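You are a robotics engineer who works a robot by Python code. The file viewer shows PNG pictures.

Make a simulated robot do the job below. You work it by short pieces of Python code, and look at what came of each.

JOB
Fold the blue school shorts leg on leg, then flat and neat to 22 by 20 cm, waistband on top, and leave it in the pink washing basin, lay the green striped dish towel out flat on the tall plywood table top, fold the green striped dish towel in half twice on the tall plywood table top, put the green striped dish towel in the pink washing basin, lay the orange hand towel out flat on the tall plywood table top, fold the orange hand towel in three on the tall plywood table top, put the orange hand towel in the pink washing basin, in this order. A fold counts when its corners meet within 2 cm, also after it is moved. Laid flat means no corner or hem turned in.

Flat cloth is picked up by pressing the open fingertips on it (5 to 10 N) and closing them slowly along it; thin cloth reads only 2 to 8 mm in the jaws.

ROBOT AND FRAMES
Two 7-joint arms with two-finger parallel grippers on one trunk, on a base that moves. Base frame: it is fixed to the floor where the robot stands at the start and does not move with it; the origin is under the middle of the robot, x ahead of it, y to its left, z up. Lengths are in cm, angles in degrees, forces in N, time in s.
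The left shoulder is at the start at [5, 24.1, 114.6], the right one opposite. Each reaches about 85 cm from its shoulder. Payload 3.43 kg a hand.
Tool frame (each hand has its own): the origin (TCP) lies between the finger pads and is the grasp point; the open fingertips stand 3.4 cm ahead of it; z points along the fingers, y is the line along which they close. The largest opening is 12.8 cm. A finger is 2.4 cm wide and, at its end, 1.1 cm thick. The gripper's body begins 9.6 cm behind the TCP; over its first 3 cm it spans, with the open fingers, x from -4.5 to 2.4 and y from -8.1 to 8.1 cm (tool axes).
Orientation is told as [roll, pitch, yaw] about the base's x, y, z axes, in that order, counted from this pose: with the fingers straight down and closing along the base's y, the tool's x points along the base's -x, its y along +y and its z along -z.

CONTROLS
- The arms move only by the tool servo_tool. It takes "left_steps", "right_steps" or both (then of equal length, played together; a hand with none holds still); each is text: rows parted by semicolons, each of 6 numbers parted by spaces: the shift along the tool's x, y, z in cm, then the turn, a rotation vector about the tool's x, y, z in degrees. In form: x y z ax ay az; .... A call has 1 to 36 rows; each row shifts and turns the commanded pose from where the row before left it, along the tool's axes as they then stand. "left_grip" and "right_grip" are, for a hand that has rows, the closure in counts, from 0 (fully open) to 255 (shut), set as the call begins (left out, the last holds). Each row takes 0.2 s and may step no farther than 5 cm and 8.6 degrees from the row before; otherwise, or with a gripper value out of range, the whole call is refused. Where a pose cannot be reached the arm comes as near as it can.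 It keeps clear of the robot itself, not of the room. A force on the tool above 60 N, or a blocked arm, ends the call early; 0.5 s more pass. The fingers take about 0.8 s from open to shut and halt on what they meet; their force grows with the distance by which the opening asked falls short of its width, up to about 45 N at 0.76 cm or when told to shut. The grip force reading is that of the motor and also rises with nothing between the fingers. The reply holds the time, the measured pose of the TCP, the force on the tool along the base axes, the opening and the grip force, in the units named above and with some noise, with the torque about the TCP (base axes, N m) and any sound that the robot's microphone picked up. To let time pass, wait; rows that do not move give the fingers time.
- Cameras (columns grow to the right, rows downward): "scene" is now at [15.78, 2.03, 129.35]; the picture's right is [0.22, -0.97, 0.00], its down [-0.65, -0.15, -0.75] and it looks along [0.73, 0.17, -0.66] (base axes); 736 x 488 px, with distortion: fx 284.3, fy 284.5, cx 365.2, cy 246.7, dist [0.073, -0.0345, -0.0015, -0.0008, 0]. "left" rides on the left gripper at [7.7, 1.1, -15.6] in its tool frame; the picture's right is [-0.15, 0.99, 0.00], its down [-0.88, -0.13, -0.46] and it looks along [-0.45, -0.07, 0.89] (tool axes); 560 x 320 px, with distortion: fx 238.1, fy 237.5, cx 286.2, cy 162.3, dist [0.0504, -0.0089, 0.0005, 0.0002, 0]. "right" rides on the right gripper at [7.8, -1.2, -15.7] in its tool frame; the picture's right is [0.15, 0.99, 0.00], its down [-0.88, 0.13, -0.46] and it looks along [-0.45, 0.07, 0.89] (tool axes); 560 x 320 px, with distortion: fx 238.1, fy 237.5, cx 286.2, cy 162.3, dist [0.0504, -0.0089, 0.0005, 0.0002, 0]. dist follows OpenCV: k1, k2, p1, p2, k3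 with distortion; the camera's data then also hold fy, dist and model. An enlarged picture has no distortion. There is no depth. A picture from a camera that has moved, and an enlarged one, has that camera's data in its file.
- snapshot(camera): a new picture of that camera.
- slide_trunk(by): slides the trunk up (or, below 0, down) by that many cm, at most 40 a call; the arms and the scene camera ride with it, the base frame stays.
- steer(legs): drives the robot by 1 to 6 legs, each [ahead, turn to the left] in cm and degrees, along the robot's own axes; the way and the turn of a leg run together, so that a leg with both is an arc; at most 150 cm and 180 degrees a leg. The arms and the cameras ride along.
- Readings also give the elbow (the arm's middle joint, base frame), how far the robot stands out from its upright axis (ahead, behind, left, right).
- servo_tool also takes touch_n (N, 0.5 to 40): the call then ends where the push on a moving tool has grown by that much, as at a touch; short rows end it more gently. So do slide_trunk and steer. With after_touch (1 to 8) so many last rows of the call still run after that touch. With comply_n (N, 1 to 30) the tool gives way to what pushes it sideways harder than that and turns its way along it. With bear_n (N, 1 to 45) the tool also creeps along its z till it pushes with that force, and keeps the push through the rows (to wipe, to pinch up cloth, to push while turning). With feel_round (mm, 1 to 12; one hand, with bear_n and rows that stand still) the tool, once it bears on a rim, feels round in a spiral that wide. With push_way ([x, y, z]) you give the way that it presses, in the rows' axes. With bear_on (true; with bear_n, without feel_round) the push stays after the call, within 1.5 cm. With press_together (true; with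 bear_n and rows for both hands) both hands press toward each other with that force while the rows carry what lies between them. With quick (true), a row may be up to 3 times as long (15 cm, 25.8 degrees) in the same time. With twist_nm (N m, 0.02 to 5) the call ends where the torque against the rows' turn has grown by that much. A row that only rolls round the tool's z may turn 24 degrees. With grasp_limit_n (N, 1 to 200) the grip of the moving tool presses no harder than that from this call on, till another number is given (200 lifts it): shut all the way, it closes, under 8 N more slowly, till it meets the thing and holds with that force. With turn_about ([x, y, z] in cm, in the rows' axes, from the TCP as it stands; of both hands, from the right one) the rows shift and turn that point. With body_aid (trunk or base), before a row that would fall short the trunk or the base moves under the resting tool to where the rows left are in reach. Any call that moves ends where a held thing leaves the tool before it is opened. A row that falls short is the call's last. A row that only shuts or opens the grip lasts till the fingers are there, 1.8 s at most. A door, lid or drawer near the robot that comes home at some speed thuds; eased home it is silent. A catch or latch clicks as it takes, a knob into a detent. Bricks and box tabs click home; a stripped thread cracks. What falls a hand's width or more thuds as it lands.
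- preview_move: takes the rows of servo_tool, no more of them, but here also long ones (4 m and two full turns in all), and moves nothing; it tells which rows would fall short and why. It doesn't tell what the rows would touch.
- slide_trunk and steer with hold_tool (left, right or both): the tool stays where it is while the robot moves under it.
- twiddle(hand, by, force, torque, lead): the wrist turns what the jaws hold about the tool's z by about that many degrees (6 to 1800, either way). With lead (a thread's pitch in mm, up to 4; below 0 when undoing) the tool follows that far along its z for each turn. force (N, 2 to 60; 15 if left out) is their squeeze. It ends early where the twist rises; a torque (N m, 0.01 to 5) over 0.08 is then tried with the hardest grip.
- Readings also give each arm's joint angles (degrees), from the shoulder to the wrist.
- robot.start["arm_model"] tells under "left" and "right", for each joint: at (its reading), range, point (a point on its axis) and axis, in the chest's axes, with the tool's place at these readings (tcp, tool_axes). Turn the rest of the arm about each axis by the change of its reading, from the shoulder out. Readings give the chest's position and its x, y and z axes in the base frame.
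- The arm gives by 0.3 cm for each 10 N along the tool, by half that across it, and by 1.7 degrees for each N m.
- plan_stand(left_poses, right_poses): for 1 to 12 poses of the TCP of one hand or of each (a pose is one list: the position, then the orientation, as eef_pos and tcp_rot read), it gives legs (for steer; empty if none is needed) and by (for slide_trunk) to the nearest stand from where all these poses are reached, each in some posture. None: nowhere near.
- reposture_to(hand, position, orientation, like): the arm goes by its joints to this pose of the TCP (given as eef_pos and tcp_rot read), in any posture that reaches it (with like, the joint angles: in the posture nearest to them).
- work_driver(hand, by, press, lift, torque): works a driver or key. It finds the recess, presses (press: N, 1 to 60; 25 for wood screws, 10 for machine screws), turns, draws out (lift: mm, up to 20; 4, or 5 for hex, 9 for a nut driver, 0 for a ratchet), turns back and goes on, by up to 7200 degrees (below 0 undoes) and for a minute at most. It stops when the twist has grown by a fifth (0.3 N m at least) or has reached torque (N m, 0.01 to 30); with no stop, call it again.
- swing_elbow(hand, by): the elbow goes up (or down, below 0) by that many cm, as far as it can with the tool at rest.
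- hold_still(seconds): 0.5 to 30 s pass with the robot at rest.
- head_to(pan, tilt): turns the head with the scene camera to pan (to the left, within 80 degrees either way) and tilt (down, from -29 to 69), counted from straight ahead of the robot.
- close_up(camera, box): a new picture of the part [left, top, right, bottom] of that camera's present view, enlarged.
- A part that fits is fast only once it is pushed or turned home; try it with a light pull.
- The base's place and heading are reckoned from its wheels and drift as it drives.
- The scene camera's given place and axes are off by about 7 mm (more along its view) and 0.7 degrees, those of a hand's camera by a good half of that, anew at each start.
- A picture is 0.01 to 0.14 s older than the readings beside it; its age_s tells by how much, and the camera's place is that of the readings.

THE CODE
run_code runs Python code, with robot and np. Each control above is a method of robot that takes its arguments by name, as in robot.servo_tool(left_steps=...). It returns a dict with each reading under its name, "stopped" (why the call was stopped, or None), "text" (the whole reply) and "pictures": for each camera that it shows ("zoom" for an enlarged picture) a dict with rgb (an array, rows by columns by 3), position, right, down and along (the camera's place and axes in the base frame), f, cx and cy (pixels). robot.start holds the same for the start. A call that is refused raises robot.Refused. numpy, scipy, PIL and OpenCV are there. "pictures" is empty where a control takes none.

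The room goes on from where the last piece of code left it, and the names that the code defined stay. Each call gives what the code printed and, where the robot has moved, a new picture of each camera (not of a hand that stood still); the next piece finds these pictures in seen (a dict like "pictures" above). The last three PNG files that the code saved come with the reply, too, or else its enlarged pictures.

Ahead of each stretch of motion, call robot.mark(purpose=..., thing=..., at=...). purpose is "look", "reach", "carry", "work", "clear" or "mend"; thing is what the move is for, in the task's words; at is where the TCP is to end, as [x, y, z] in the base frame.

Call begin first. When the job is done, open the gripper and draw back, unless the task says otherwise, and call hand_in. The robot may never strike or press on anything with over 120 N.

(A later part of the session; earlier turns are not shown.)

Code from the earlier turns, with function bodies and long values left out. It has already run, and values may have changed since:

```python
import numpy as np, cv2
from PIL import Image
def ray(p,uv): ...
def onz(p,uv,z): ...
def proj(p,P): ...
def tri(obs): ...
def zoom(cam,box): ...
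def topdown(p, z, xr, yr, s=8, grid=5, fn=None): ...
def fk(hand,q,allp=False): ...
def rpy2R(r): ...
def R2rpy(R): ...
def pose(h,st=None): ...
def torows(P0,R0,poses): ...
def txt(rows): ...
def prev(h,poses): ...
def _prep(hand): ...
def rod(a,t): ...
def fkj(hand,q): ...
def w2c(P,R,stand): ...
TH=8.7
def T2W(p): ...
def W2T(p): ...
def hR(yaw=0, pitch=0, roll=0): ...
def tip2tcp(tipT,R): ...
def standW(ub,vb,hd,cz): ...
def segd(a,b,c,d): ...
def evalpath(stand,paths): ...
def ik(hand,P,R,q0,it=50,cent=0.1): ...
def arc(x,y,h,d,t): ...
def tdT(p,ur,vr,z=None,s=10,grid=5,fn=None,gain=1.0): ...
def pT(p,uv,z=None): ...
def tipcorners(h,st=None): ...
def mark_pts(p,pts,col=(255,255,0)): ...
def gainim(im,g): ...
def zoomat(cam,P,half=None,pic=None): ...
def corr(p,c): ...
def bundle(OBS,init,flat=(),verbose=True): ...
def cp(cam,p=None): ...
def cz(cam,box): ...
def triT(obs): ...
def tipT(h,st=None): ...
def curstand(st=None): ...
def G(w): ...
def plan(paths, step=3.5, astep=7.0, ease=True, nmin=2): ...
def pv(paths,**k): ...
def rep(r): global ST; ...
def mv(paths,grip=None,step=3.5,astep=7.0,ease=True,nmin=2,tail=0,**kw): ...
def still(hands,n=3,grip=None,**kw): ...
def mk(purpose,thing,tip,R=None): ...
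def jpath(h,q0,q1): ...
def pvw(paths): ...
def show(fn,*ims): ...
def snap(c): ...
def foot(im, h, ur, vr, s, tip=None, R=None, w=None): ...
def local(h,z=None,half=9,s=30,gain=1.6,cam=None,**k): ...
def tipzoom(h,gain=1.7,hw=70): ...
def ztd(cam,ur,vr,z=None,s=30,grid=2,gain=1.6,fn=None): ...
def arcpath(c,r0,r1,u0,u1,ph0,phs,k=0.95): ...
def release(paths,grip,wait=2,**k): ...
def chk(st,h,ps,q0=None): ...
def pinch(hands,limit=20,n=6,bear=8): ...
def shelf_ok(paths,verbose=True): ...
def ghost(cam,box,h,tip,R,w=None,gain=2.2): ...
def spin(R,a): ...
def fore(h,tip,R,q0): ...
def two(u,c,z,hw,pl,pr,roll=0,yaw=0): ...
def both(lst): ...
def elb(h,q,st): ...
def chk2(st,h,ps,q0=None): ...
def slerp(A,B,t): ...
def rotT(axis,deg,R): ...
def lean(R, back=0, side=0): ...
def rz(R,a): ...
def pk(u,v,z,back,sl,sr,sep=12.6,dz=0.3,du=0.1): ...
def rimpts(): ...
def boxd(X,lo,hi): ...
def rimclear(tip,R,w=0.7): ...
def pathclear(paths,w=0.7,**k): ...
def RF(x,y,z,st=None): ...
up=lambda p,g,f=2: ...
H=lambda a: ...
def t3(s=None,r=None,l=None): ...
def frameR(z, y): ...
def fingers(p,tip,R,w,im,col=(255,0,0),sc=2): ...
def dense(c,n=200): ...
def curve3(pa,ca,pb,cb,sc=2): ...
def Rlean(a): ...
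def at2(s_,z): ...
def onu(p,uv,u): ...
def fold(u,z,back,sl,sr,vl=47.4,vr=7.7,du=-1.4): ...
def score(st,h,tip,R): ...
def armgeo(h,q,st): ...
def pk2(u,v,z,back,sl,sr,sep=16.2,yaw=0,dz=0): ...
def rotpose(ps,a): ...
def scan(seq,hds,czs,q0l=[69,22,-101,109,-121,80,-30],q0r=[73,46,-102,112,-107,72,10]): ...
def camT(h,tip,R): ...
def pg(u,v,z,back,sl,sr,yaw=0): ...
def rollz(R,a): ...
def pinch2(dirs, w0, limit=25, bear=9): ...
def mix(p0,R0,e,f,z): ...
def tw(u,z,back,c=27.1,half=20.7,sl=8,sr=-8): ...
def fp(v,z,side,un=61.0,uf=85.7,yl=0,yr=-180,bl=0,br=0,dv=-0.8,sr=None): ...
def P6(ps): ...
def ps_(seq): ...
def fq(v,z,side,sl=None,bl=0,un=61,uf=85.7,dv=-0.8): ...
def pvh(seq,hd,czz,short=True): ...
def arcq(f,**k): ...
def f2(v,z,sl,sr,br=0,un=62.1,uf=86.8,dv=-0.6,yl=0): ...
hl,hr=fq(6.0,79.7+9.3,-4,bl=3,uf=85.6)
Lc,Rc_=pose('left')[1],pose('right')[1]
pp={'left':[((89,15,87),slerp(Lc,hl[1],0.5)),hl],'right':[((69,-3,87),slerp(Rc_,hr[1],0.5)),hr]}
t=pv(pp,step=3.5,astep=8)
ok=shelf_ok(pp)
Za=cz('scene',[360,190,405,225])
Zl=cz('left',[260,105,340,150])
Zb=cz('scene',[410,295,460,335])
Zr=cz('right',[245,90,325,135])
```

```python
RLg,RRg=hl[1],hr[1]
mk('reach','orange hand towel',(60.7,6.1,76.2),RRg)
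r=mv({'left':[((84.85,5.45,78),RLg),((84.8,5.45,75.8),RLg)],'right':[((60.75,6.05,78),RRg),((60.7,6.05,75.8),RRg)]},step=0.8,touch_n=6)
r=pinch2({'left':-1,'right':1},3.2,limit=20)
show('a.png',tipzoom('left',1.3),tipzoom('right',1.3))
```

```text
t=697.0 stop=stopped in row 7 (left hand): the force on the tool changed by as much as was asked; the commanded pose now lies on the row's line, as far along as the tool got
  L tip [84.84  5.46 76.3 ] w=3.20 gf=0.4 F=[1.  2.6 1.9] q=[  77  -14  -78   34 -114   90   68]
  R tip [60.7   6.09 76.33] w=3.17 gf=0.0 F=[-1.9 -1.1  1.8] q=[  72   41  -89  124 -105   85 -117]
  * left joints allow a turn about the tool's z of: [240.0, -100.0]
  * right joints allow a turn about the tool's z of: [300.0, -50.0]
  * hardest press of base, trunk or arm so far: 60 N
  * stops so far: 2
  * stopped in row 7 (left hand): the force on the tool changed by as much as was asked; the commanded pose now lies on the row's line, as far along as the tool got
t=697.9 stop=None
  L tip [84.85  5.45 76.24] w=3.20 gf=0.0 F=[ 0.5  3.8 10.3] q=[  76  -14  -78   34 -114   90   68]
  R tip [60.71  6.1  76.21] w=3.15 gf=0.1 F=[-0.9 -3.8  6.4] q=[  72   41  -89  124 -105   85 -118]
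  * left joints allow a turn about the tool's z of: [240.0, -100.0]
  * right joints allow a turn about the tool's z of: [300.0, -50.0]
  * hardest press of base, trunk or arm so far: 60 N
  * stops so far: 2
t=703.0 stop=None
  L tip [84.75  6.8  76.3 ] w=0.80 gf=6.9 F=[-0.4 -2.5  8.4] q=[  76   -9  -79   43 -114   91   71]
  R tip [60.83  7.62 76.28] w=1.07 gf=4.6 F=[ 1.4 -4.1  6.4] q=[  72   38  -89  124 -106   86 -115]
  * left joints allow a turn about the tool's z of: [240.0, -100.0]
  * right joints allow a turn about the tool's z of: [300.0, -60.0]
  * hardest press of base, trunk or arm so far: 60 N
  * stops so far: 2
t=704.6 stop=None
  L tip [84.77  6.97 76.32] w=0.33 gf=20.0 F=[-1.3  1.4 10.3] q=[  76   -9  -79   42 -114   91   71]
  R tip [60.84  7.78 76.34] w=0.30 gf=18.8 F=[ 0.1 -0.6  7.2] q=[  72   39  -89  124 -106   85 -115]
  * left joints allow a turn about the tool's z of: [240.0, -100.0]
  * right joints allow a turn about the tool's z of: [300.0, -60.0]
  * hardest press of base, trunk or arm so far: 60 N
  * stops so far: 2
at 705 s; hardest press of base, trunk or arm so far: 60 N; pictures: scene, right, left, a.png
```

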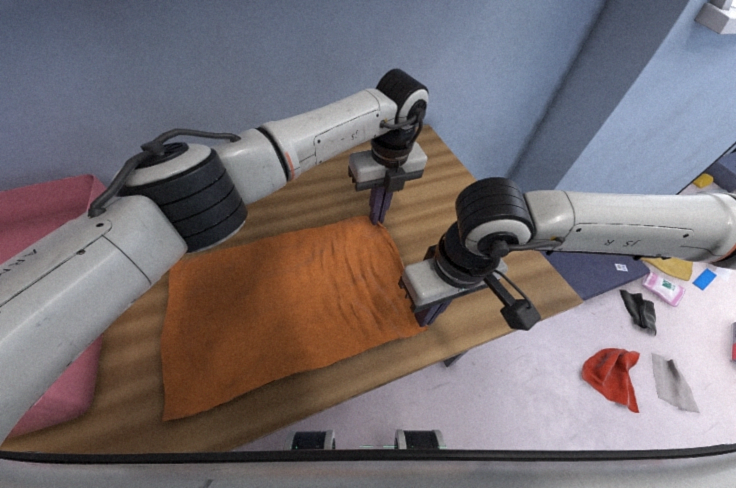

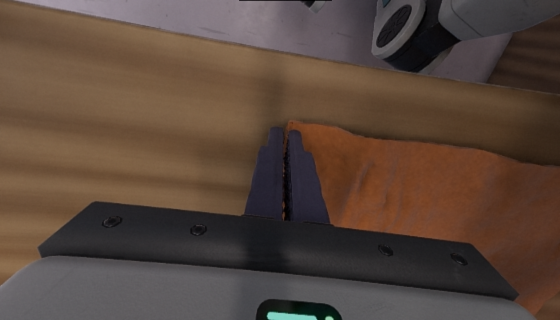

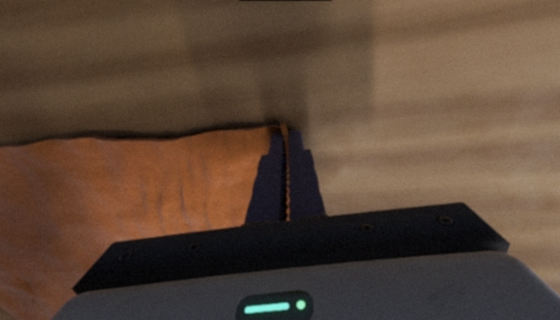

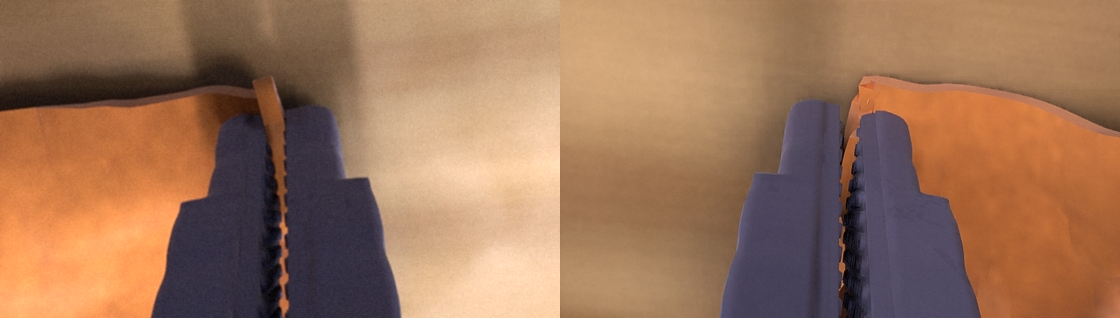

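```python
def fq2(v,z,sr,sl,bl,f,dv=-0.7):
    un=60.84+f*0.85;uf=84.77+f*1.05
    return ((uf,v+dv,z),lean(hR(180),bl,sl)),((un,v,z),lean(hR(0),0,sr))
arc1=both([fq2(8.3,80,-3,-3,3,0.02),fq2(12.5,85.5,0,2,3,0.2),fq2(20,88,2,8,2,0.5),fq2(27.5,85.3,2,12,0,0.8),fq2(31.3,80.5,1,12,0,0.95)])
t=pv(arc1,step=2.2);print(t)
if 'every row' in t:
    mk('work','orange hand towel',*arc1['right'][-1])
    r=mv(arc1,step=2.2)
Image.fromarray(ztd('scene',(52,92),(10,56),s=20,gain=1.3)).save('a.png')
show('b.png',local('left',half=7,s=40,gain=1.3),local('right',half=7,s=40,gain=1.3))
```

```text
16 rows: every row is in reach
t=708.4 stop=None
  L tip [85.76 30.75 79.94] w=0.33 gf=19.2 F=[-1.2  1.  -0.5] q=[  63   49  -63  102 -102   88   69]
  R tip [61.6  31.19 79.96] w=0.30 gf=18.3 F=[-0.4 -1.4  1.4] q=[ 84 -12 -94 100 -96  90 -89]
  * left joints allow a turn about the tool's z of: [240.0, -100.0]
  * right joints allow a turn about the tool's z of: [270.0, -80.0]
  * hardest press of base, trunk or arm so far: 60 N
  * stops so far: 2
at 708 s; hardest press of base, trunk or arm so far: 60 N; pictures: scene, right, left, a.png, b.png
```

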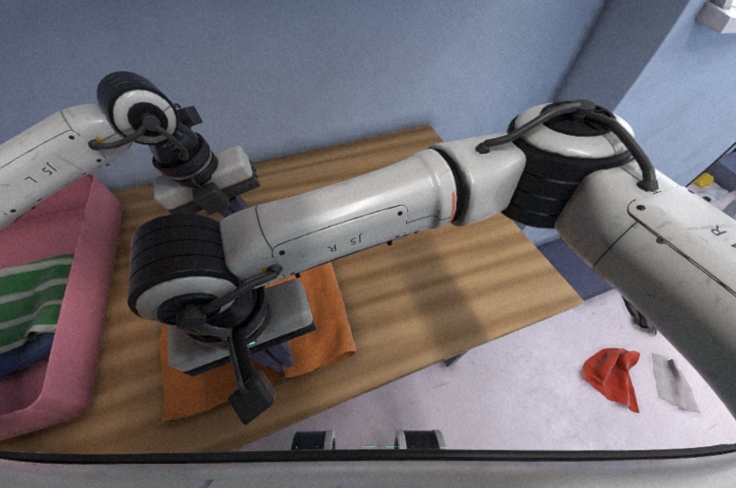

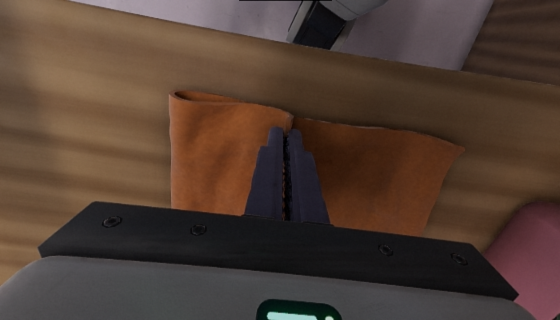

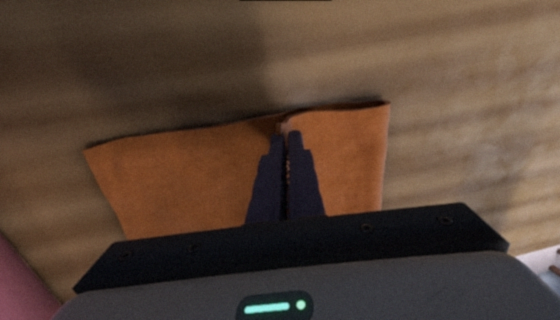

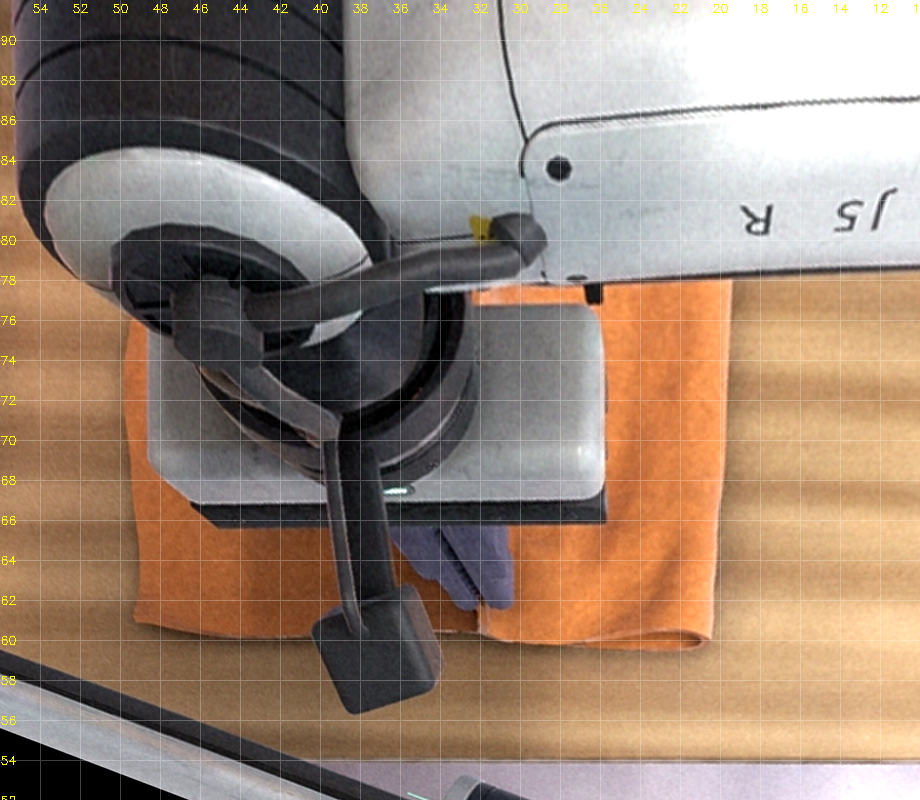

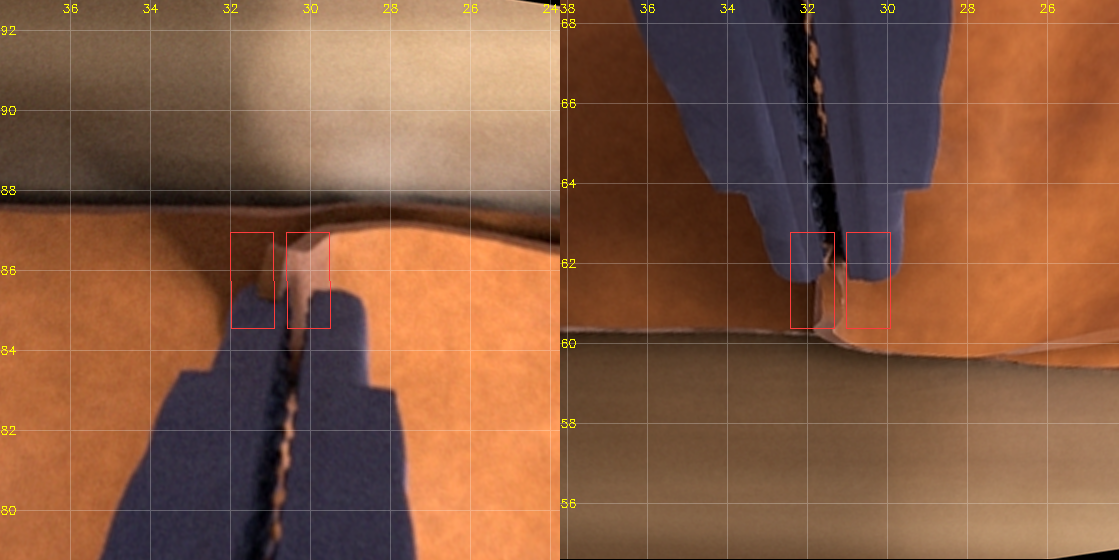

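```python
Image.fromarray(ztd('left',(80,92),(16,53),z=76.6,s=30,gain=1.4)).save('a.png')
Image.fromarray(ztd('right',(55,67),(16,53),z=76.6,s=30,gain=1.4)).save('b.png')
show('c.png',tipzoom('left',1.3,hw=45),tipzoom('right',1.3,hw=45))
S=snap('scene');L=snap('left');Rr=snap('right')
print(triT([(S,(164,421)),(Rr,(466,149))]),triT([(S,(355,352)),(Rr,(170,96))]))
```

```text
(array([60.35, 47.84, 78.34]), array([0.06, 0.06])) (array([59.63, 20.83, 78.01]), array([0.14, 0.14]))
at 708 s; hardest press of base, trunk or arm so far: 60 N; pictures: a.png, b.png, c.png
```

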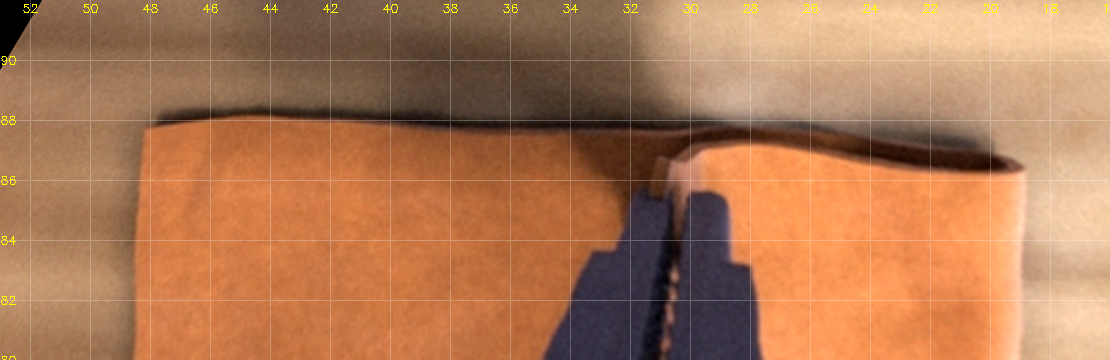

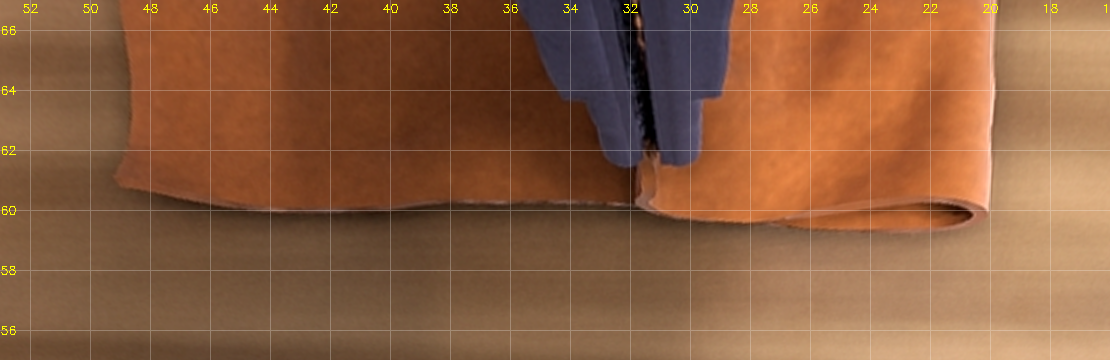

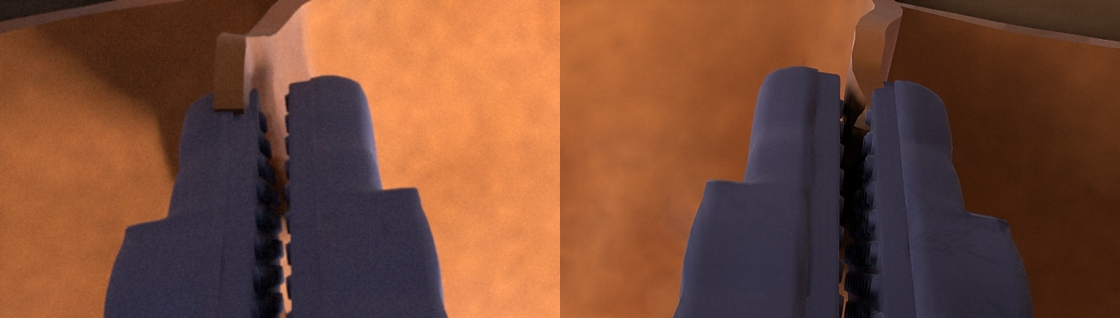

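```python
dn=both([fq2(32.2,77.35,0,10,0,1.03)])
mk('work','orange hand towel',*dn['right'][-1])
r=mv(dn,step=0.9,nmin=3)
sw=both([fq2(34,77.3,-2,8,0,1.03),fq2(36,77.7,-6,6,0,1.03),fq2(37,82,-6,4,0,1.03)])
t=pv(sw,step=1.3);print(t)
if 'every row' in t:
    mk('clear','orange hand towel',*sw['right'][-1])
    r=release(sw,{'left':2.0,'right':2.0},wait=3,step=1.3)
Image.fromarray(ztd('left',(80,92),(16,53),z=76.6,s=30,gain=1.4)).save('a.png')
Image.fromarray(ztd('right',(55,67),(16,53),z=76.6,s=30,gain=1.4)).save('b.png')
```

```text
t=709.8 stop=None
  L tip [85.88 31.44 77.43] w=0.33 gf=19.6 F=[-1.   2.8  1.3] q=[  61   48  -65  100 -104   86   68]
  R tip [61.72 32.27 77.42] w=0.30 gf=18.5 F=[-0.3 -1.8  1.8] q=[ 81 -13 -97  98 -99  86 -89]
  * left joints allow a turn about the tool's z of: [240.0, -120.0]
  * right joints allow a turn about the tool's z of: [270.0, -80.0]
  * hardest press of base, trunk or arm so far: 60 N
  * stops so far: 2
8 rows: every row is in reach
t=712.9 stop=None
  L tip [85.83 36.24 81.95] w=2.02 gf=0.1 F=[ 0.9  2.6 -1.3] q=[  66   52  -64  104 -101   96   68]
  R tip [61.73 36.9  81.96] w=2.00 gf=0.0 F=[-1.3 -2.3  0.1] q=[ 83 -16 -91  96 -97  86 -88]
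  * left joints allow a turn about the tool's z of: [240.0, -100.0]
  * right joints allow a turn about the tool's z of: [180.0, -80.0]
  * hardest press of base, trunk or arm so far: 60 N
  * stops so far: 2
at 713 s; hardest press of base, trunk or arm so far: 60 N; pictures: scene, right, left, a.png, b.png
```

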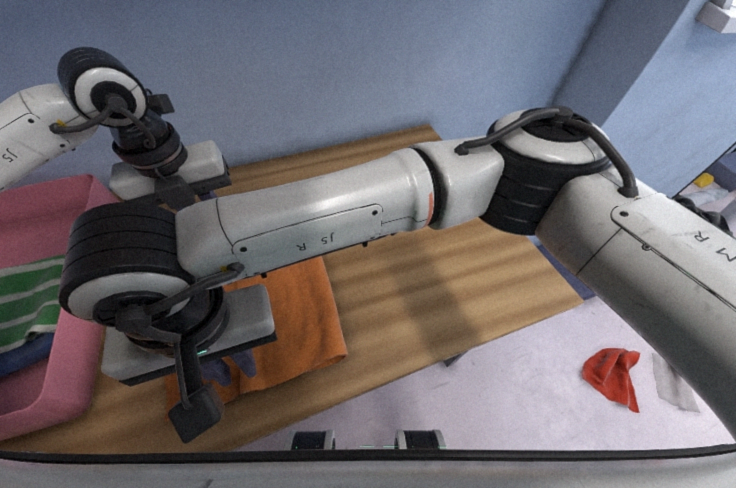

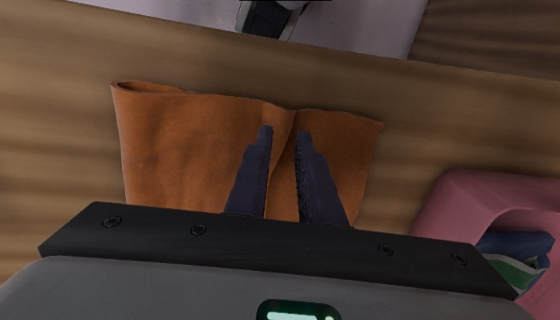

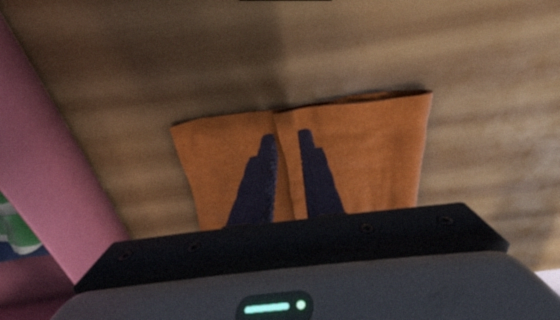

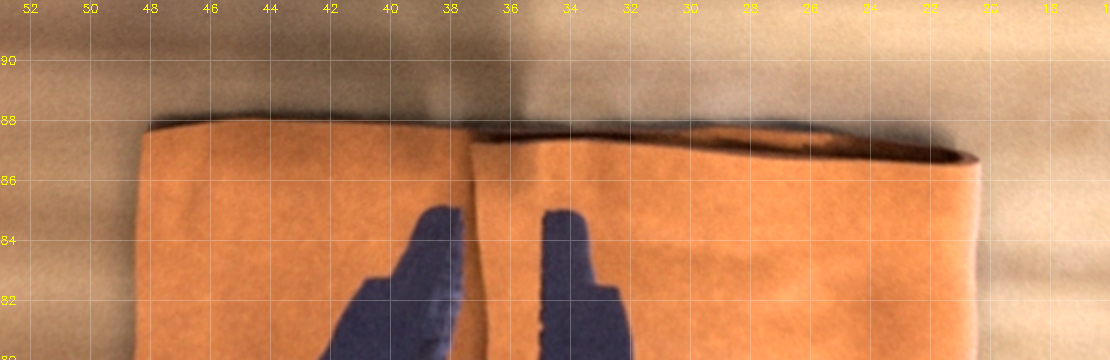

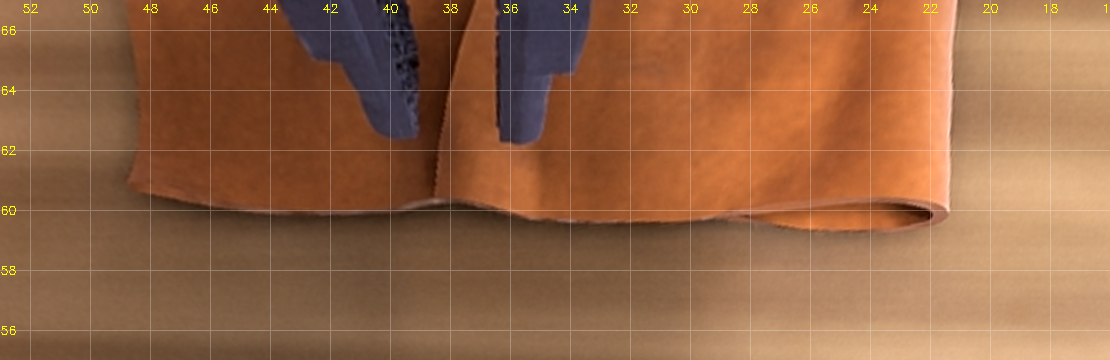

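```python
Zs=cz('scene',[150,330,360,425]);Zr=cz('right',[100,60,400,160]);Zl=cz('left',[160,70,440,150])
Image.fromarray(gainim(Zs['rgb'],1.4)).save('a.png');show('b.png',up(Zr,1.5));show('c.png',up(Zl,1.4))
```

```text
at 713 s; hardest press of base, trunk or arm so far: 60 N; pictures: a.png, b.png, c.png
```

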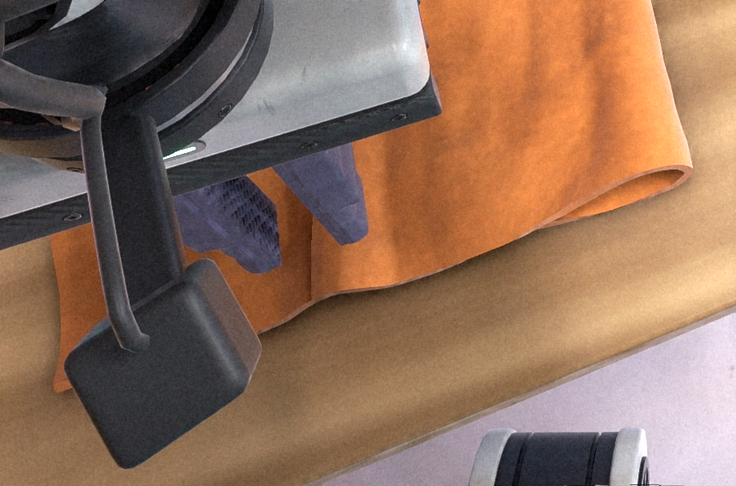

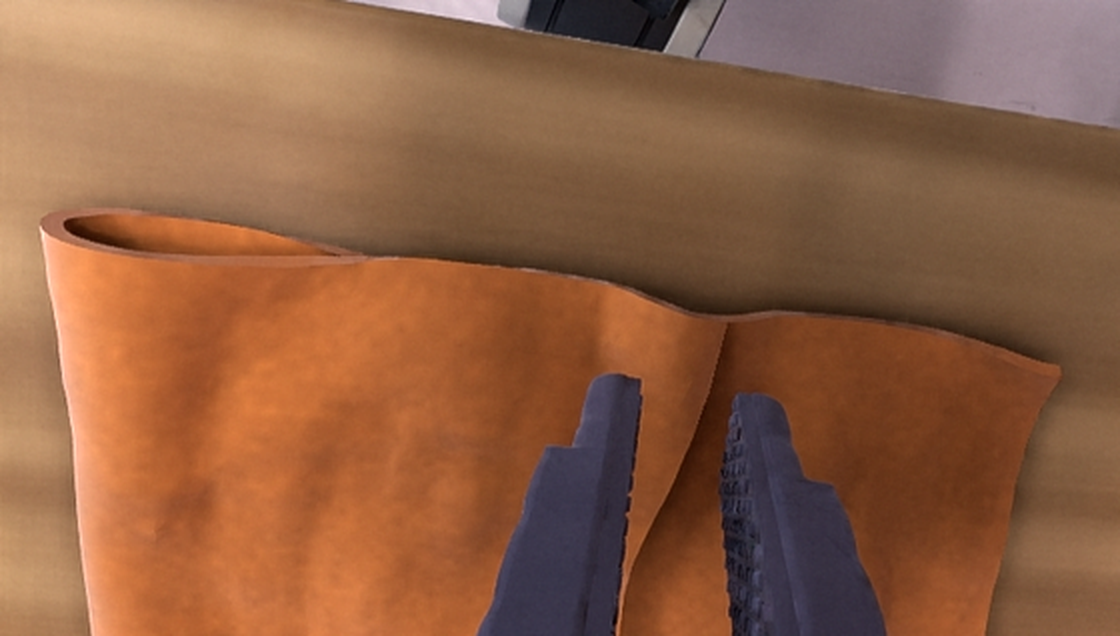

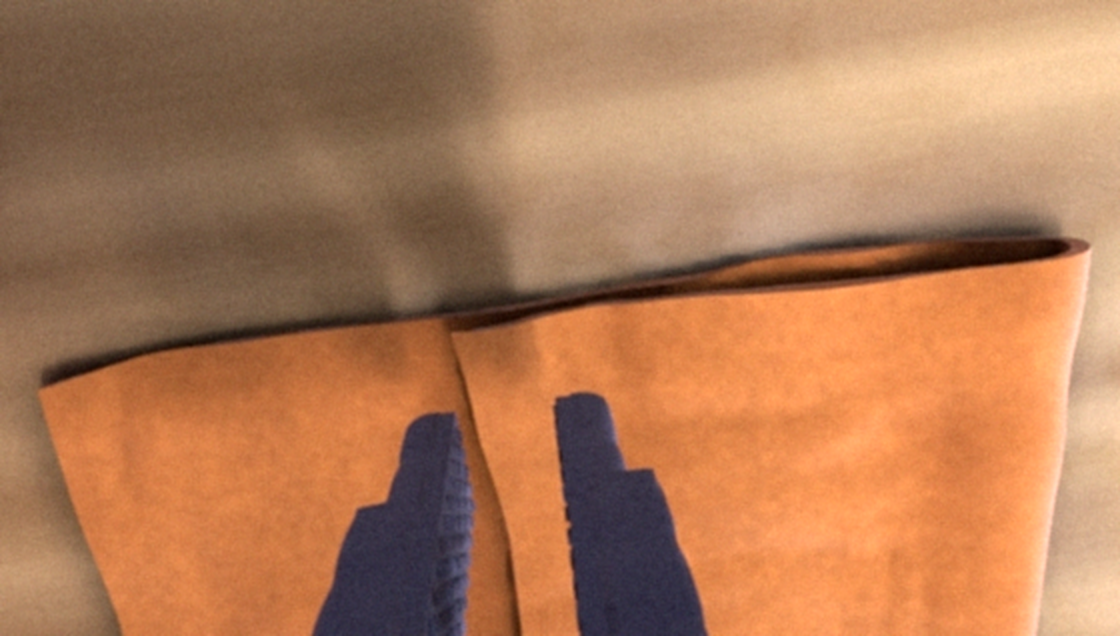

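```python
print('flap near',triT([(Zs,(311,301)),(Zr,(727/2,322/2))]))
print('apex near',triT([(Zs,(693,171)),(Zr,(40/2,226/2))]))
print('left near',triT([(Zs,(53,386)),(Zr,(1060/2,372/2))]))
for px in [(452,332),(40,388),(1091,245)]:print(px,[pT(Zl,np.array(px)/2,z)[0] for z in (76.5,77.3)])
def fq3(vn,vf,z,un=64.5,uf=83): return ((uf,vf,z),hR(180)),((un,vn,z),hR(0))
pd=both([fq3(30.5,29.5,80.5),fq3(29.3,28.3,78.3)]);print(pv(pd))
print(pv({h:pd[h]+both([fq3(29.3,28.3,76.4),fq3(24.5,24,76.4)])[h] for h in pd}))
```

```text
flap near (array([60.18, 38.38, 77.46]), array([0.02, 0.02]))
apex near (array([59.54, 22.01, 77.74]), array([0.12, 0.12]))
left near (array([60.86, 48.7 , 76.61]), array([0.04, 0.04]))
(452, 332) [array([87.19, 37.26, 76.5 ]), array([87.4 , 37.24, 77.3 ])]
(40, 388) [array([87.56, 48.17, 76.5 ]), array([87.76, 47.8 , 77.3 ])]
(1091, 245) [array([86.61, 20.23, 76.5 ]), array([86.84, 20.74, 77.3 ])]
4 rows: every row is in reach
6 rows: every row is in reach
at 713 s; hardest press of base, trunk or arm so far: 60 N; pictures: scene
```

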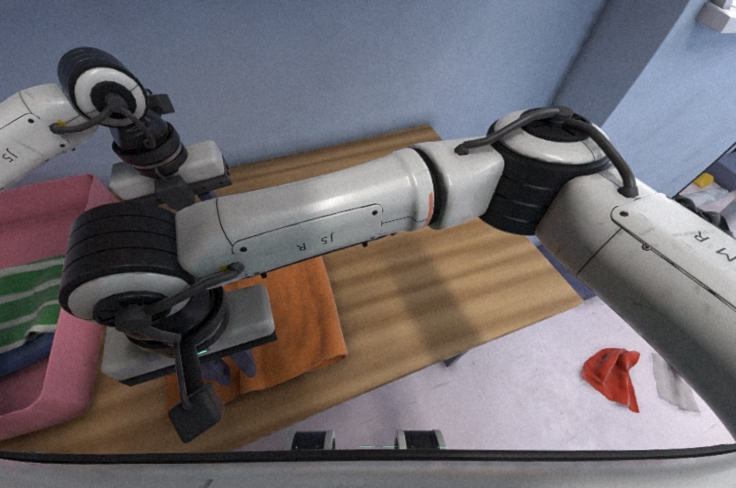

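```python
mk('mend','orange hand towel',(64,25.6,76.6),hR(0))
r=mv(both([fq3(31.3,30.3,80.3,un=63.8),fq3(30.2,29.2,78.0,un=64)]),step=2.5)
r=mv(both([fq3(30.2,29.2,76.2,un=64)]),step=0.5,touch_n=5)
zl,zr=tipT('left')[2],tipT('right')[2]
```

```text
t=714.5 stop=None
  L tip [83.05 29.23 78.02] w=2.02 gf=0.0 F=[-1.9 -0.   0. ] q=[  65   38  -70  100 -108   97   78]
  R tip [64.01 30.21 77.96] w=2.00 gf=0.1 F=[-2.  -2.5  2.1] q=[ 81  -9 -96  97 -99  87 -93]
  * left joints allow a turn about the tool's z of: [250.0, -100.0]
  * right joints allow a turn about the tool's z of: [270.0, -80.0]
  * hardest press of base, trunk or arm so far: 60 N
  * stops so far: 2
t=716.1 stop=stopped in row 5 (left hand): the force on the tool changed by as much as was asked; the commanded pose now lies on the row's line, as far along as the tool got
  L tip [83.   29.15 76.81] w=2.02 gf=0.0 F=[1.1 1.1 3.7] q=[  64   38  -70  100 -109   96   77]
  R tip [63.96 30.23 76.79] w=2.00 gf=0.5 F=[-1.6 -0.7  4.1] q=[  80  -10  -97   97 -100   86  -94]
  * left joints allow a turn about the tool's z of: [250.0, -100.0]
  * right joints allow a turn about the tool's z of: [280.0, -80.0]
  * hardest press of base, trunk or arm so far: 60 N
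  * stops so far: 2
  * stopped in row 5 (left hand): the force on the tool changed by as much as was asked; the commanded pose now lies on the row's line, as far along as the tool got
at 716 s; hardest press of base, trunk or arm so far: 60 N; pictures: scene, right, left
```

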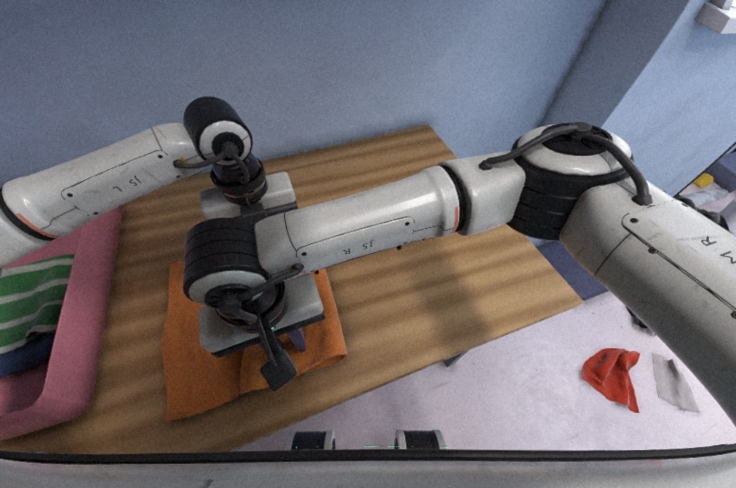

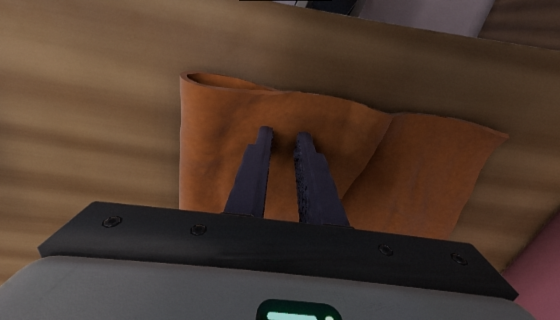

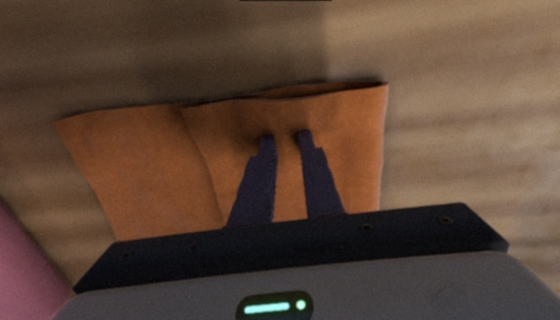

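```python
r=mv(both([fq3(27.8,27.0,76.78,un=64)]),step=0.5)
Image.fromarray(ztd('left',(80,92),(16,53),z=76.8,s=30,gain=1.4)).save('a.png')
Image.fromarray(ztd('right',(55,67),(16,53),z=76.8,s=30,gain=1.4)).save('b.png')
```

```text
t=717.7 stop=None
  L tip [83.04 27.07 76.8 ] w=2.02 gf=0.2 F=[-0.5  4.   2. ] q=[  65   35  -71   97 -110   96   79]
  R tip [64.05 27.96 76.82] w=2.00 gf=0.0 F=[-2.7  1.6  4.3] q=[  81   -5  -97  100 -100   85  -95]
  * left joints allow a turn about the tool's z of: [250.0, -100.0]
  * right joints allow a turn about the tool's z of: [280.0, -70.0]
  * hardest press of base, trunk or arm so far: 60 N
  * stops so far: 2
at 718 s; hardest press of base, trunk or arm so far: 60 N; pictures: scene, right, left, a.png, b.png
```

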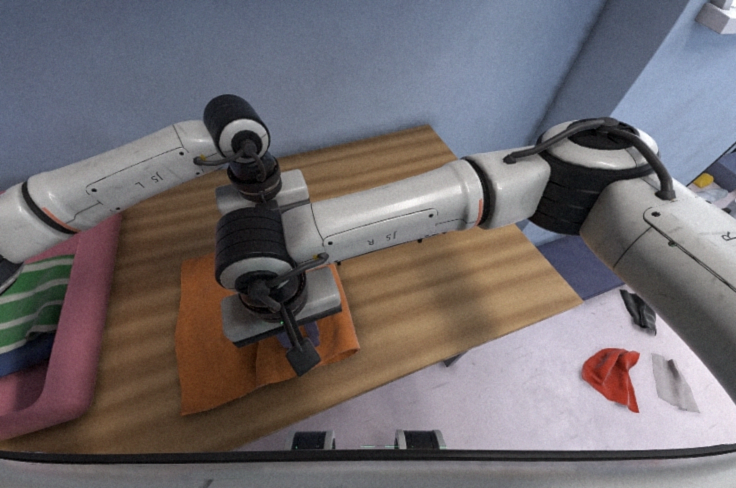

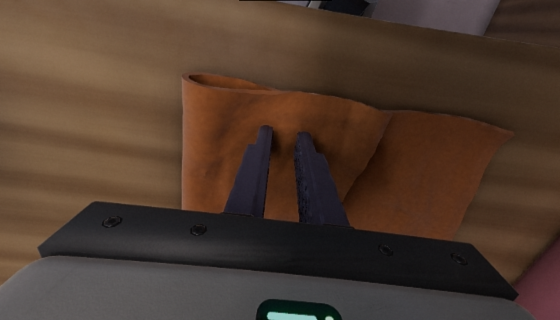

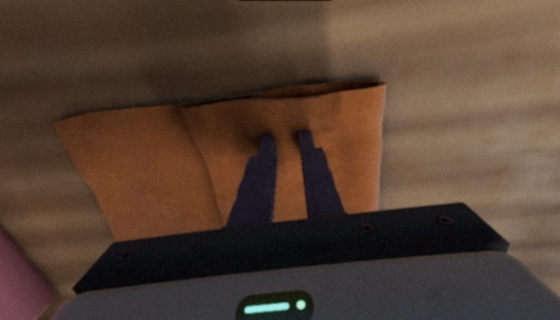

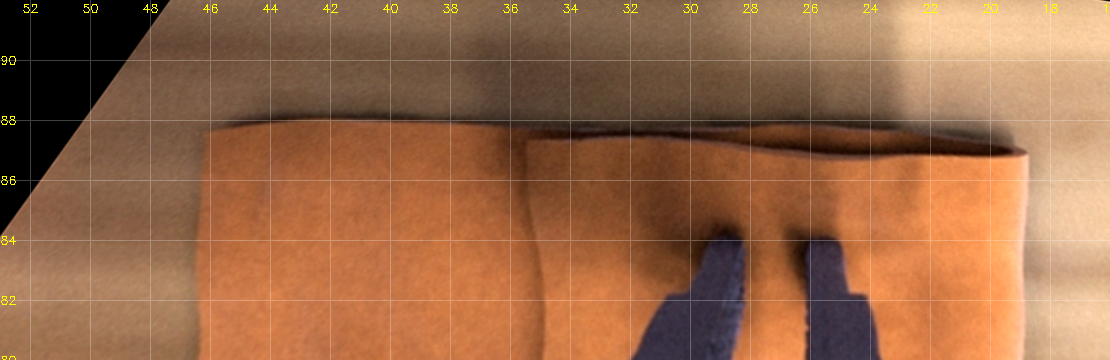

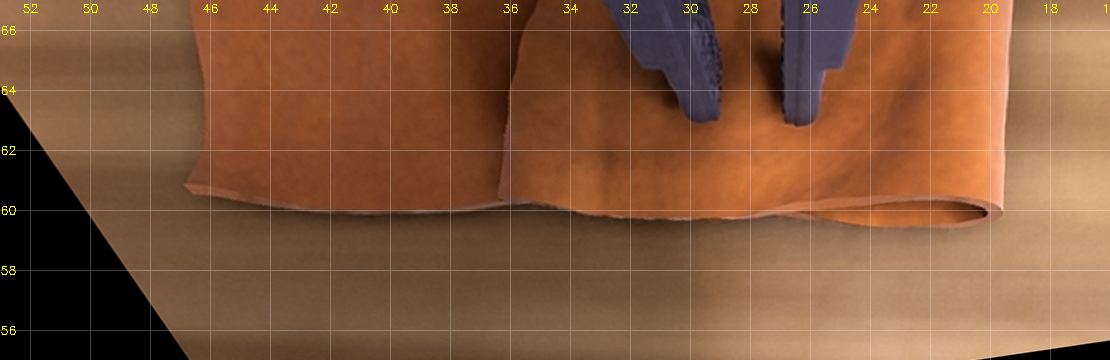

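```python
RH=lean(hR(90),0,18);RD=lean(hR(-90),0,-18)
Lc,Rc_=pose('left')[1],pose('right')[1]
pp={'left':[((83,28,81),Lc),((79,38,82.5),slerp(Lc,RH,0.55)),((74,42,78.6),RH)],'right':[((64,28,81),Rc_),((68,27.5,82.5),slerp(Rc_,RD,0.45)),((73.8,28.2,78.9),RD)]}
t=pv(pp,step=3,astep=8);print(t);ok=shelf_ok(pp);print(pathclear(pp,w=12,step=3,astep=8)['left'])
if ok and 'every row' in t:
    mk('mend','orange hand towel',(73.8,28.2,78.9),RD)
    rows=plan(pp,step=3,astep=8)
    # lift off first, open while turning
    r=robot.servo_tool(left_steps=txt(rows['left'][:2]),right_steps=txt(rows['right'][:2]));rep(r)
    p2={h:pp[h][1:] for h in pp}
    r=mv(p2,grip={'left':12.6,'right':12.6},step=3,astep=8)
    Image.fromarray(ztd('scene',(52,92),(10,56),s=20,gain=1.3)).save('a.png')
```

```text
15 rows: every row is in reach
highest point under the shelf: 115.2
[np.float64(23.5), np.float64(22.7), np.float64(21.4), np.float64(19.7), np.float64(17.9), np.float64(16.3), np.float64(15.0), np.float64(14.2), np.float64(13.8), np.float64(13.1), np.float64(12.4), np.float64(11.6), np.float64(11.0), np.float64(10.6), np.float64(10.5)]
t=718.6 stop=None
  L tip [82.94 28.02 80.95] w=2.02 gf=0.1 F=[ 0.1 -0.  -0.8] q=[  68   36  -68  100 -106  101   79]
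  R tip [64.02 27.86 80.98] w=2.00 gf=0.1 F=[-2.2 -1.9  0.3] q=[ 84  -5 -93 101 -96  89 -93]
  * left joints allow a turn about the tool's z of: [250.0, -100.0]
  * right joints allow a turn about the tool's z of: [270.0, -70.0]
  * hardest press of base, trunk or arm so far: 60 N
  * stops so far: 2
t=721.8 stop=None
  L tip [74.08 42.01 78.61] w=12.55 gf=0.0 F=[0.2 1.  0.2] q=[ 50  85 -65 132 -95  64 -25]
  R tip [73.79 28.25 78.81] w=12.55 gf=0.1 F=[-2.8 -0.5  0.3] q=[ 75   3 -86  86 -96  76 -29]
  * left joints allow a turn about the tool's z of: [140.0, -190.0]
  * right joints allow a turn about the tool's z of: [200.0, -140.0]
  * hardest press of base, trunk or arm so far: 60 N
  * stops so far: 2
at 722 s; hardest press of base, trunk or arm so far: 60 N; pictures: scene, right, left, a.png
```

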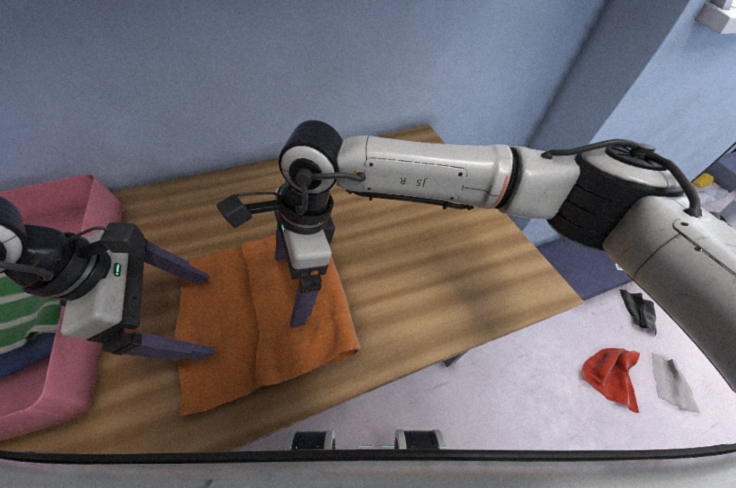

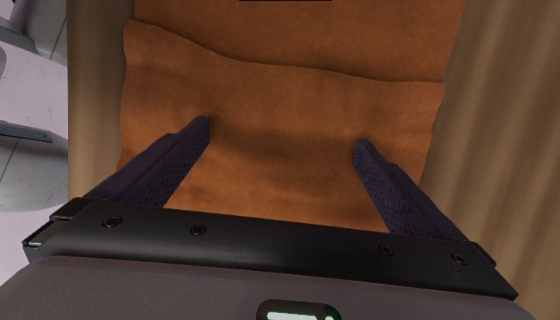

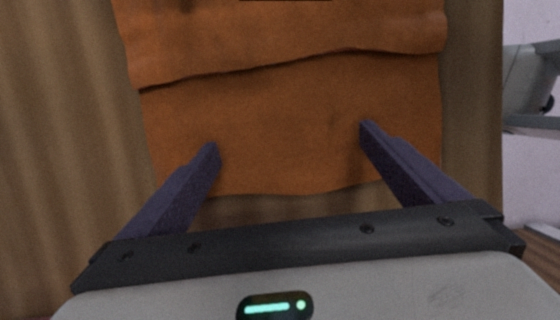

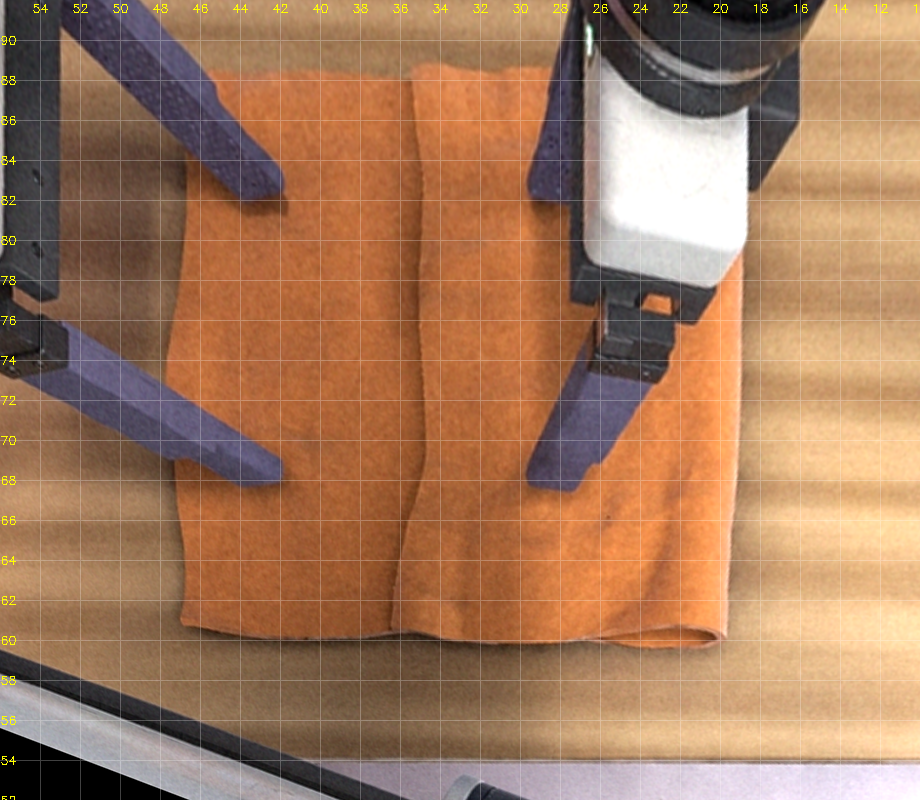

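```python
r=mv({'left':[((74,42,76.4),RH)],'right':[((73.8,28.4,77.1),RD)]},step=0.6,touch_n=6)
r=still(['left'],n=3,bear_n=9,bear_on=True)
r=mv({'right':[((73.8,28.4,76.7),RD)]},step=0.15,touch_n=5)
```

```text
t=723.6 stop=stopped in row 5 (left hand): the force on the tool changed by as much as was asked; the commanded pose now lies on the row's line, as far along as the tool got
  L tip [74.05 41.99 76.74] w=12.55 gf=0.0 F=[-1.   2.2  3.4] q=[ 48  84 -67 131 -98  62 -24]
  R tip [73.81 28.34 77.27] w=12.55 gf=0.1 F=[-2.1 -1.7  0.7] q=[ 74   3 -88  86 -98  74 -29]
  * left joints allow a turn about the tool's z of: [140.0, -190.0]
  * right joints allow a turn about the tool's z of: [220.0, -140.0]
  * hardest press of base, trunk or arm so far: 60 N
  * stops so far: 2
  * stopped in row 5 (left hand): the force on the tool changed by as much as was asked; the commanded pose now lies on the row's line, as far along as the tool got
t=724.5 stop=None
  L tip [74.04 41.93 76.66] w=12.55 gf=0.1 F=[-1.   4.3 10.2] q=[ 48  84 -67 131 -98  62 -24]
  R tip [73.8  28.36 77.28] w=12.55 gf=0.1 F=[-2.1 -1.8  0.6] q=[ 74   3 -88  86 -98  74 -29]
  * left joints allow a turn about the tool's z of: [140.0, -190.0]
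  * hardest press of base, trunk or arm so far: 60 N
  * stops so far: 2
t=726.1 stop=stopped in row 5 (right hand): the force on the tool changed by as much as was asked; the commanded pose now lies on the row's line, as far along as the tool got
  L tip [74.04 41.93 76.66] w=12.55 gf=0.1 F=[-0.8  4.1  8.9] q=[ 48  84 -67 131 -98  62 -24]
  R tip [73.8  28.37 77.05] w=12.55 gf=0.0 F=[-1.1 -1.4  3.1] q=[ 74   2 -88  85 -97  75 -30]
  * right joints allow a turn about the tool's z of: [220.0, -140.0]
  * hardest press of base, trunk or arm so far: 60 N
  * stops so far: 2
  * stopped in row 5 (right hand): the force on the tool changed by as much as was asked; the commanded pose now lies on the row's line, as far along as the tool got
at 726 s; hardest press of base, trunk or arm so far: 60 N; pictures: scene, right, left
```

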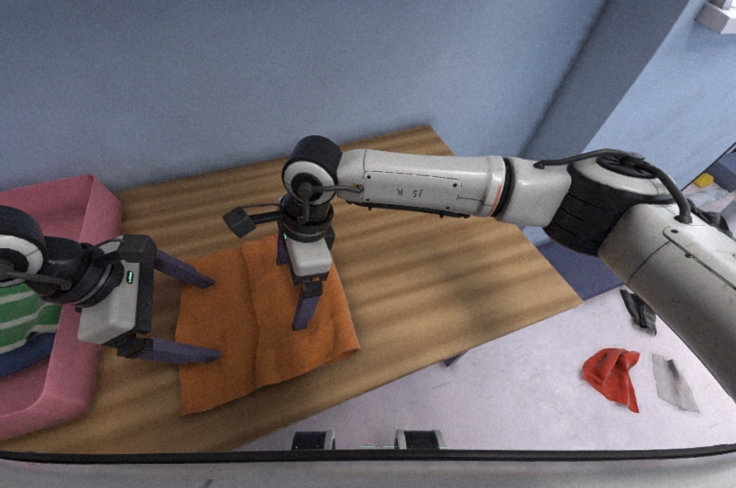

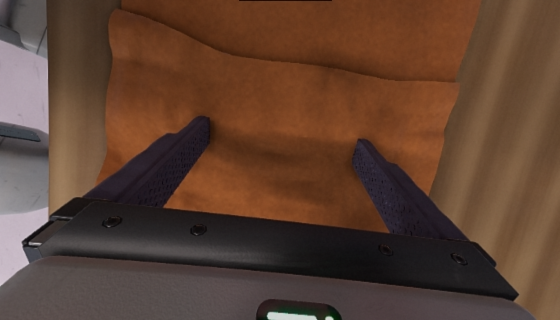

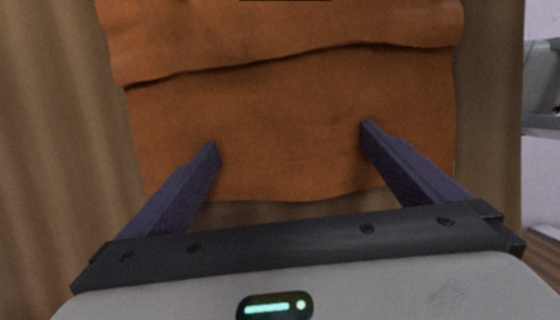

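```python
r=mv({'right':[((73.75,24.2,77.05),rz(RD,1.0))]},step=0.55)
Image.fromarray(ztd('scene',(52,92),(10,56),z=76.7,s=20,gain=1.3)).save('a.png')
```

```text
t=728.3 stop=None
  L tip [74.05 41.9  76.67] w=12.55 gf=0.0 F=[-1.   2.   8.3] q=[ 48  84 -67 131 -98  62 -24]
  R tip [73.74 24.2  77.05] w=12.55 gf=0.1 F=[-2.3  1.9  2.6] q=[ 74   9 -87  88 -96  75 -34]
  * right joints allow a turn about the tool's z of: [210.0, -130.0]
  * hardest press of base, trunk or arm so far: 60 N
  * stops so far: 2
at 728 s; hardest press of base, trunk or arm so far: 60 N; pictures: scene, right, a.png
```

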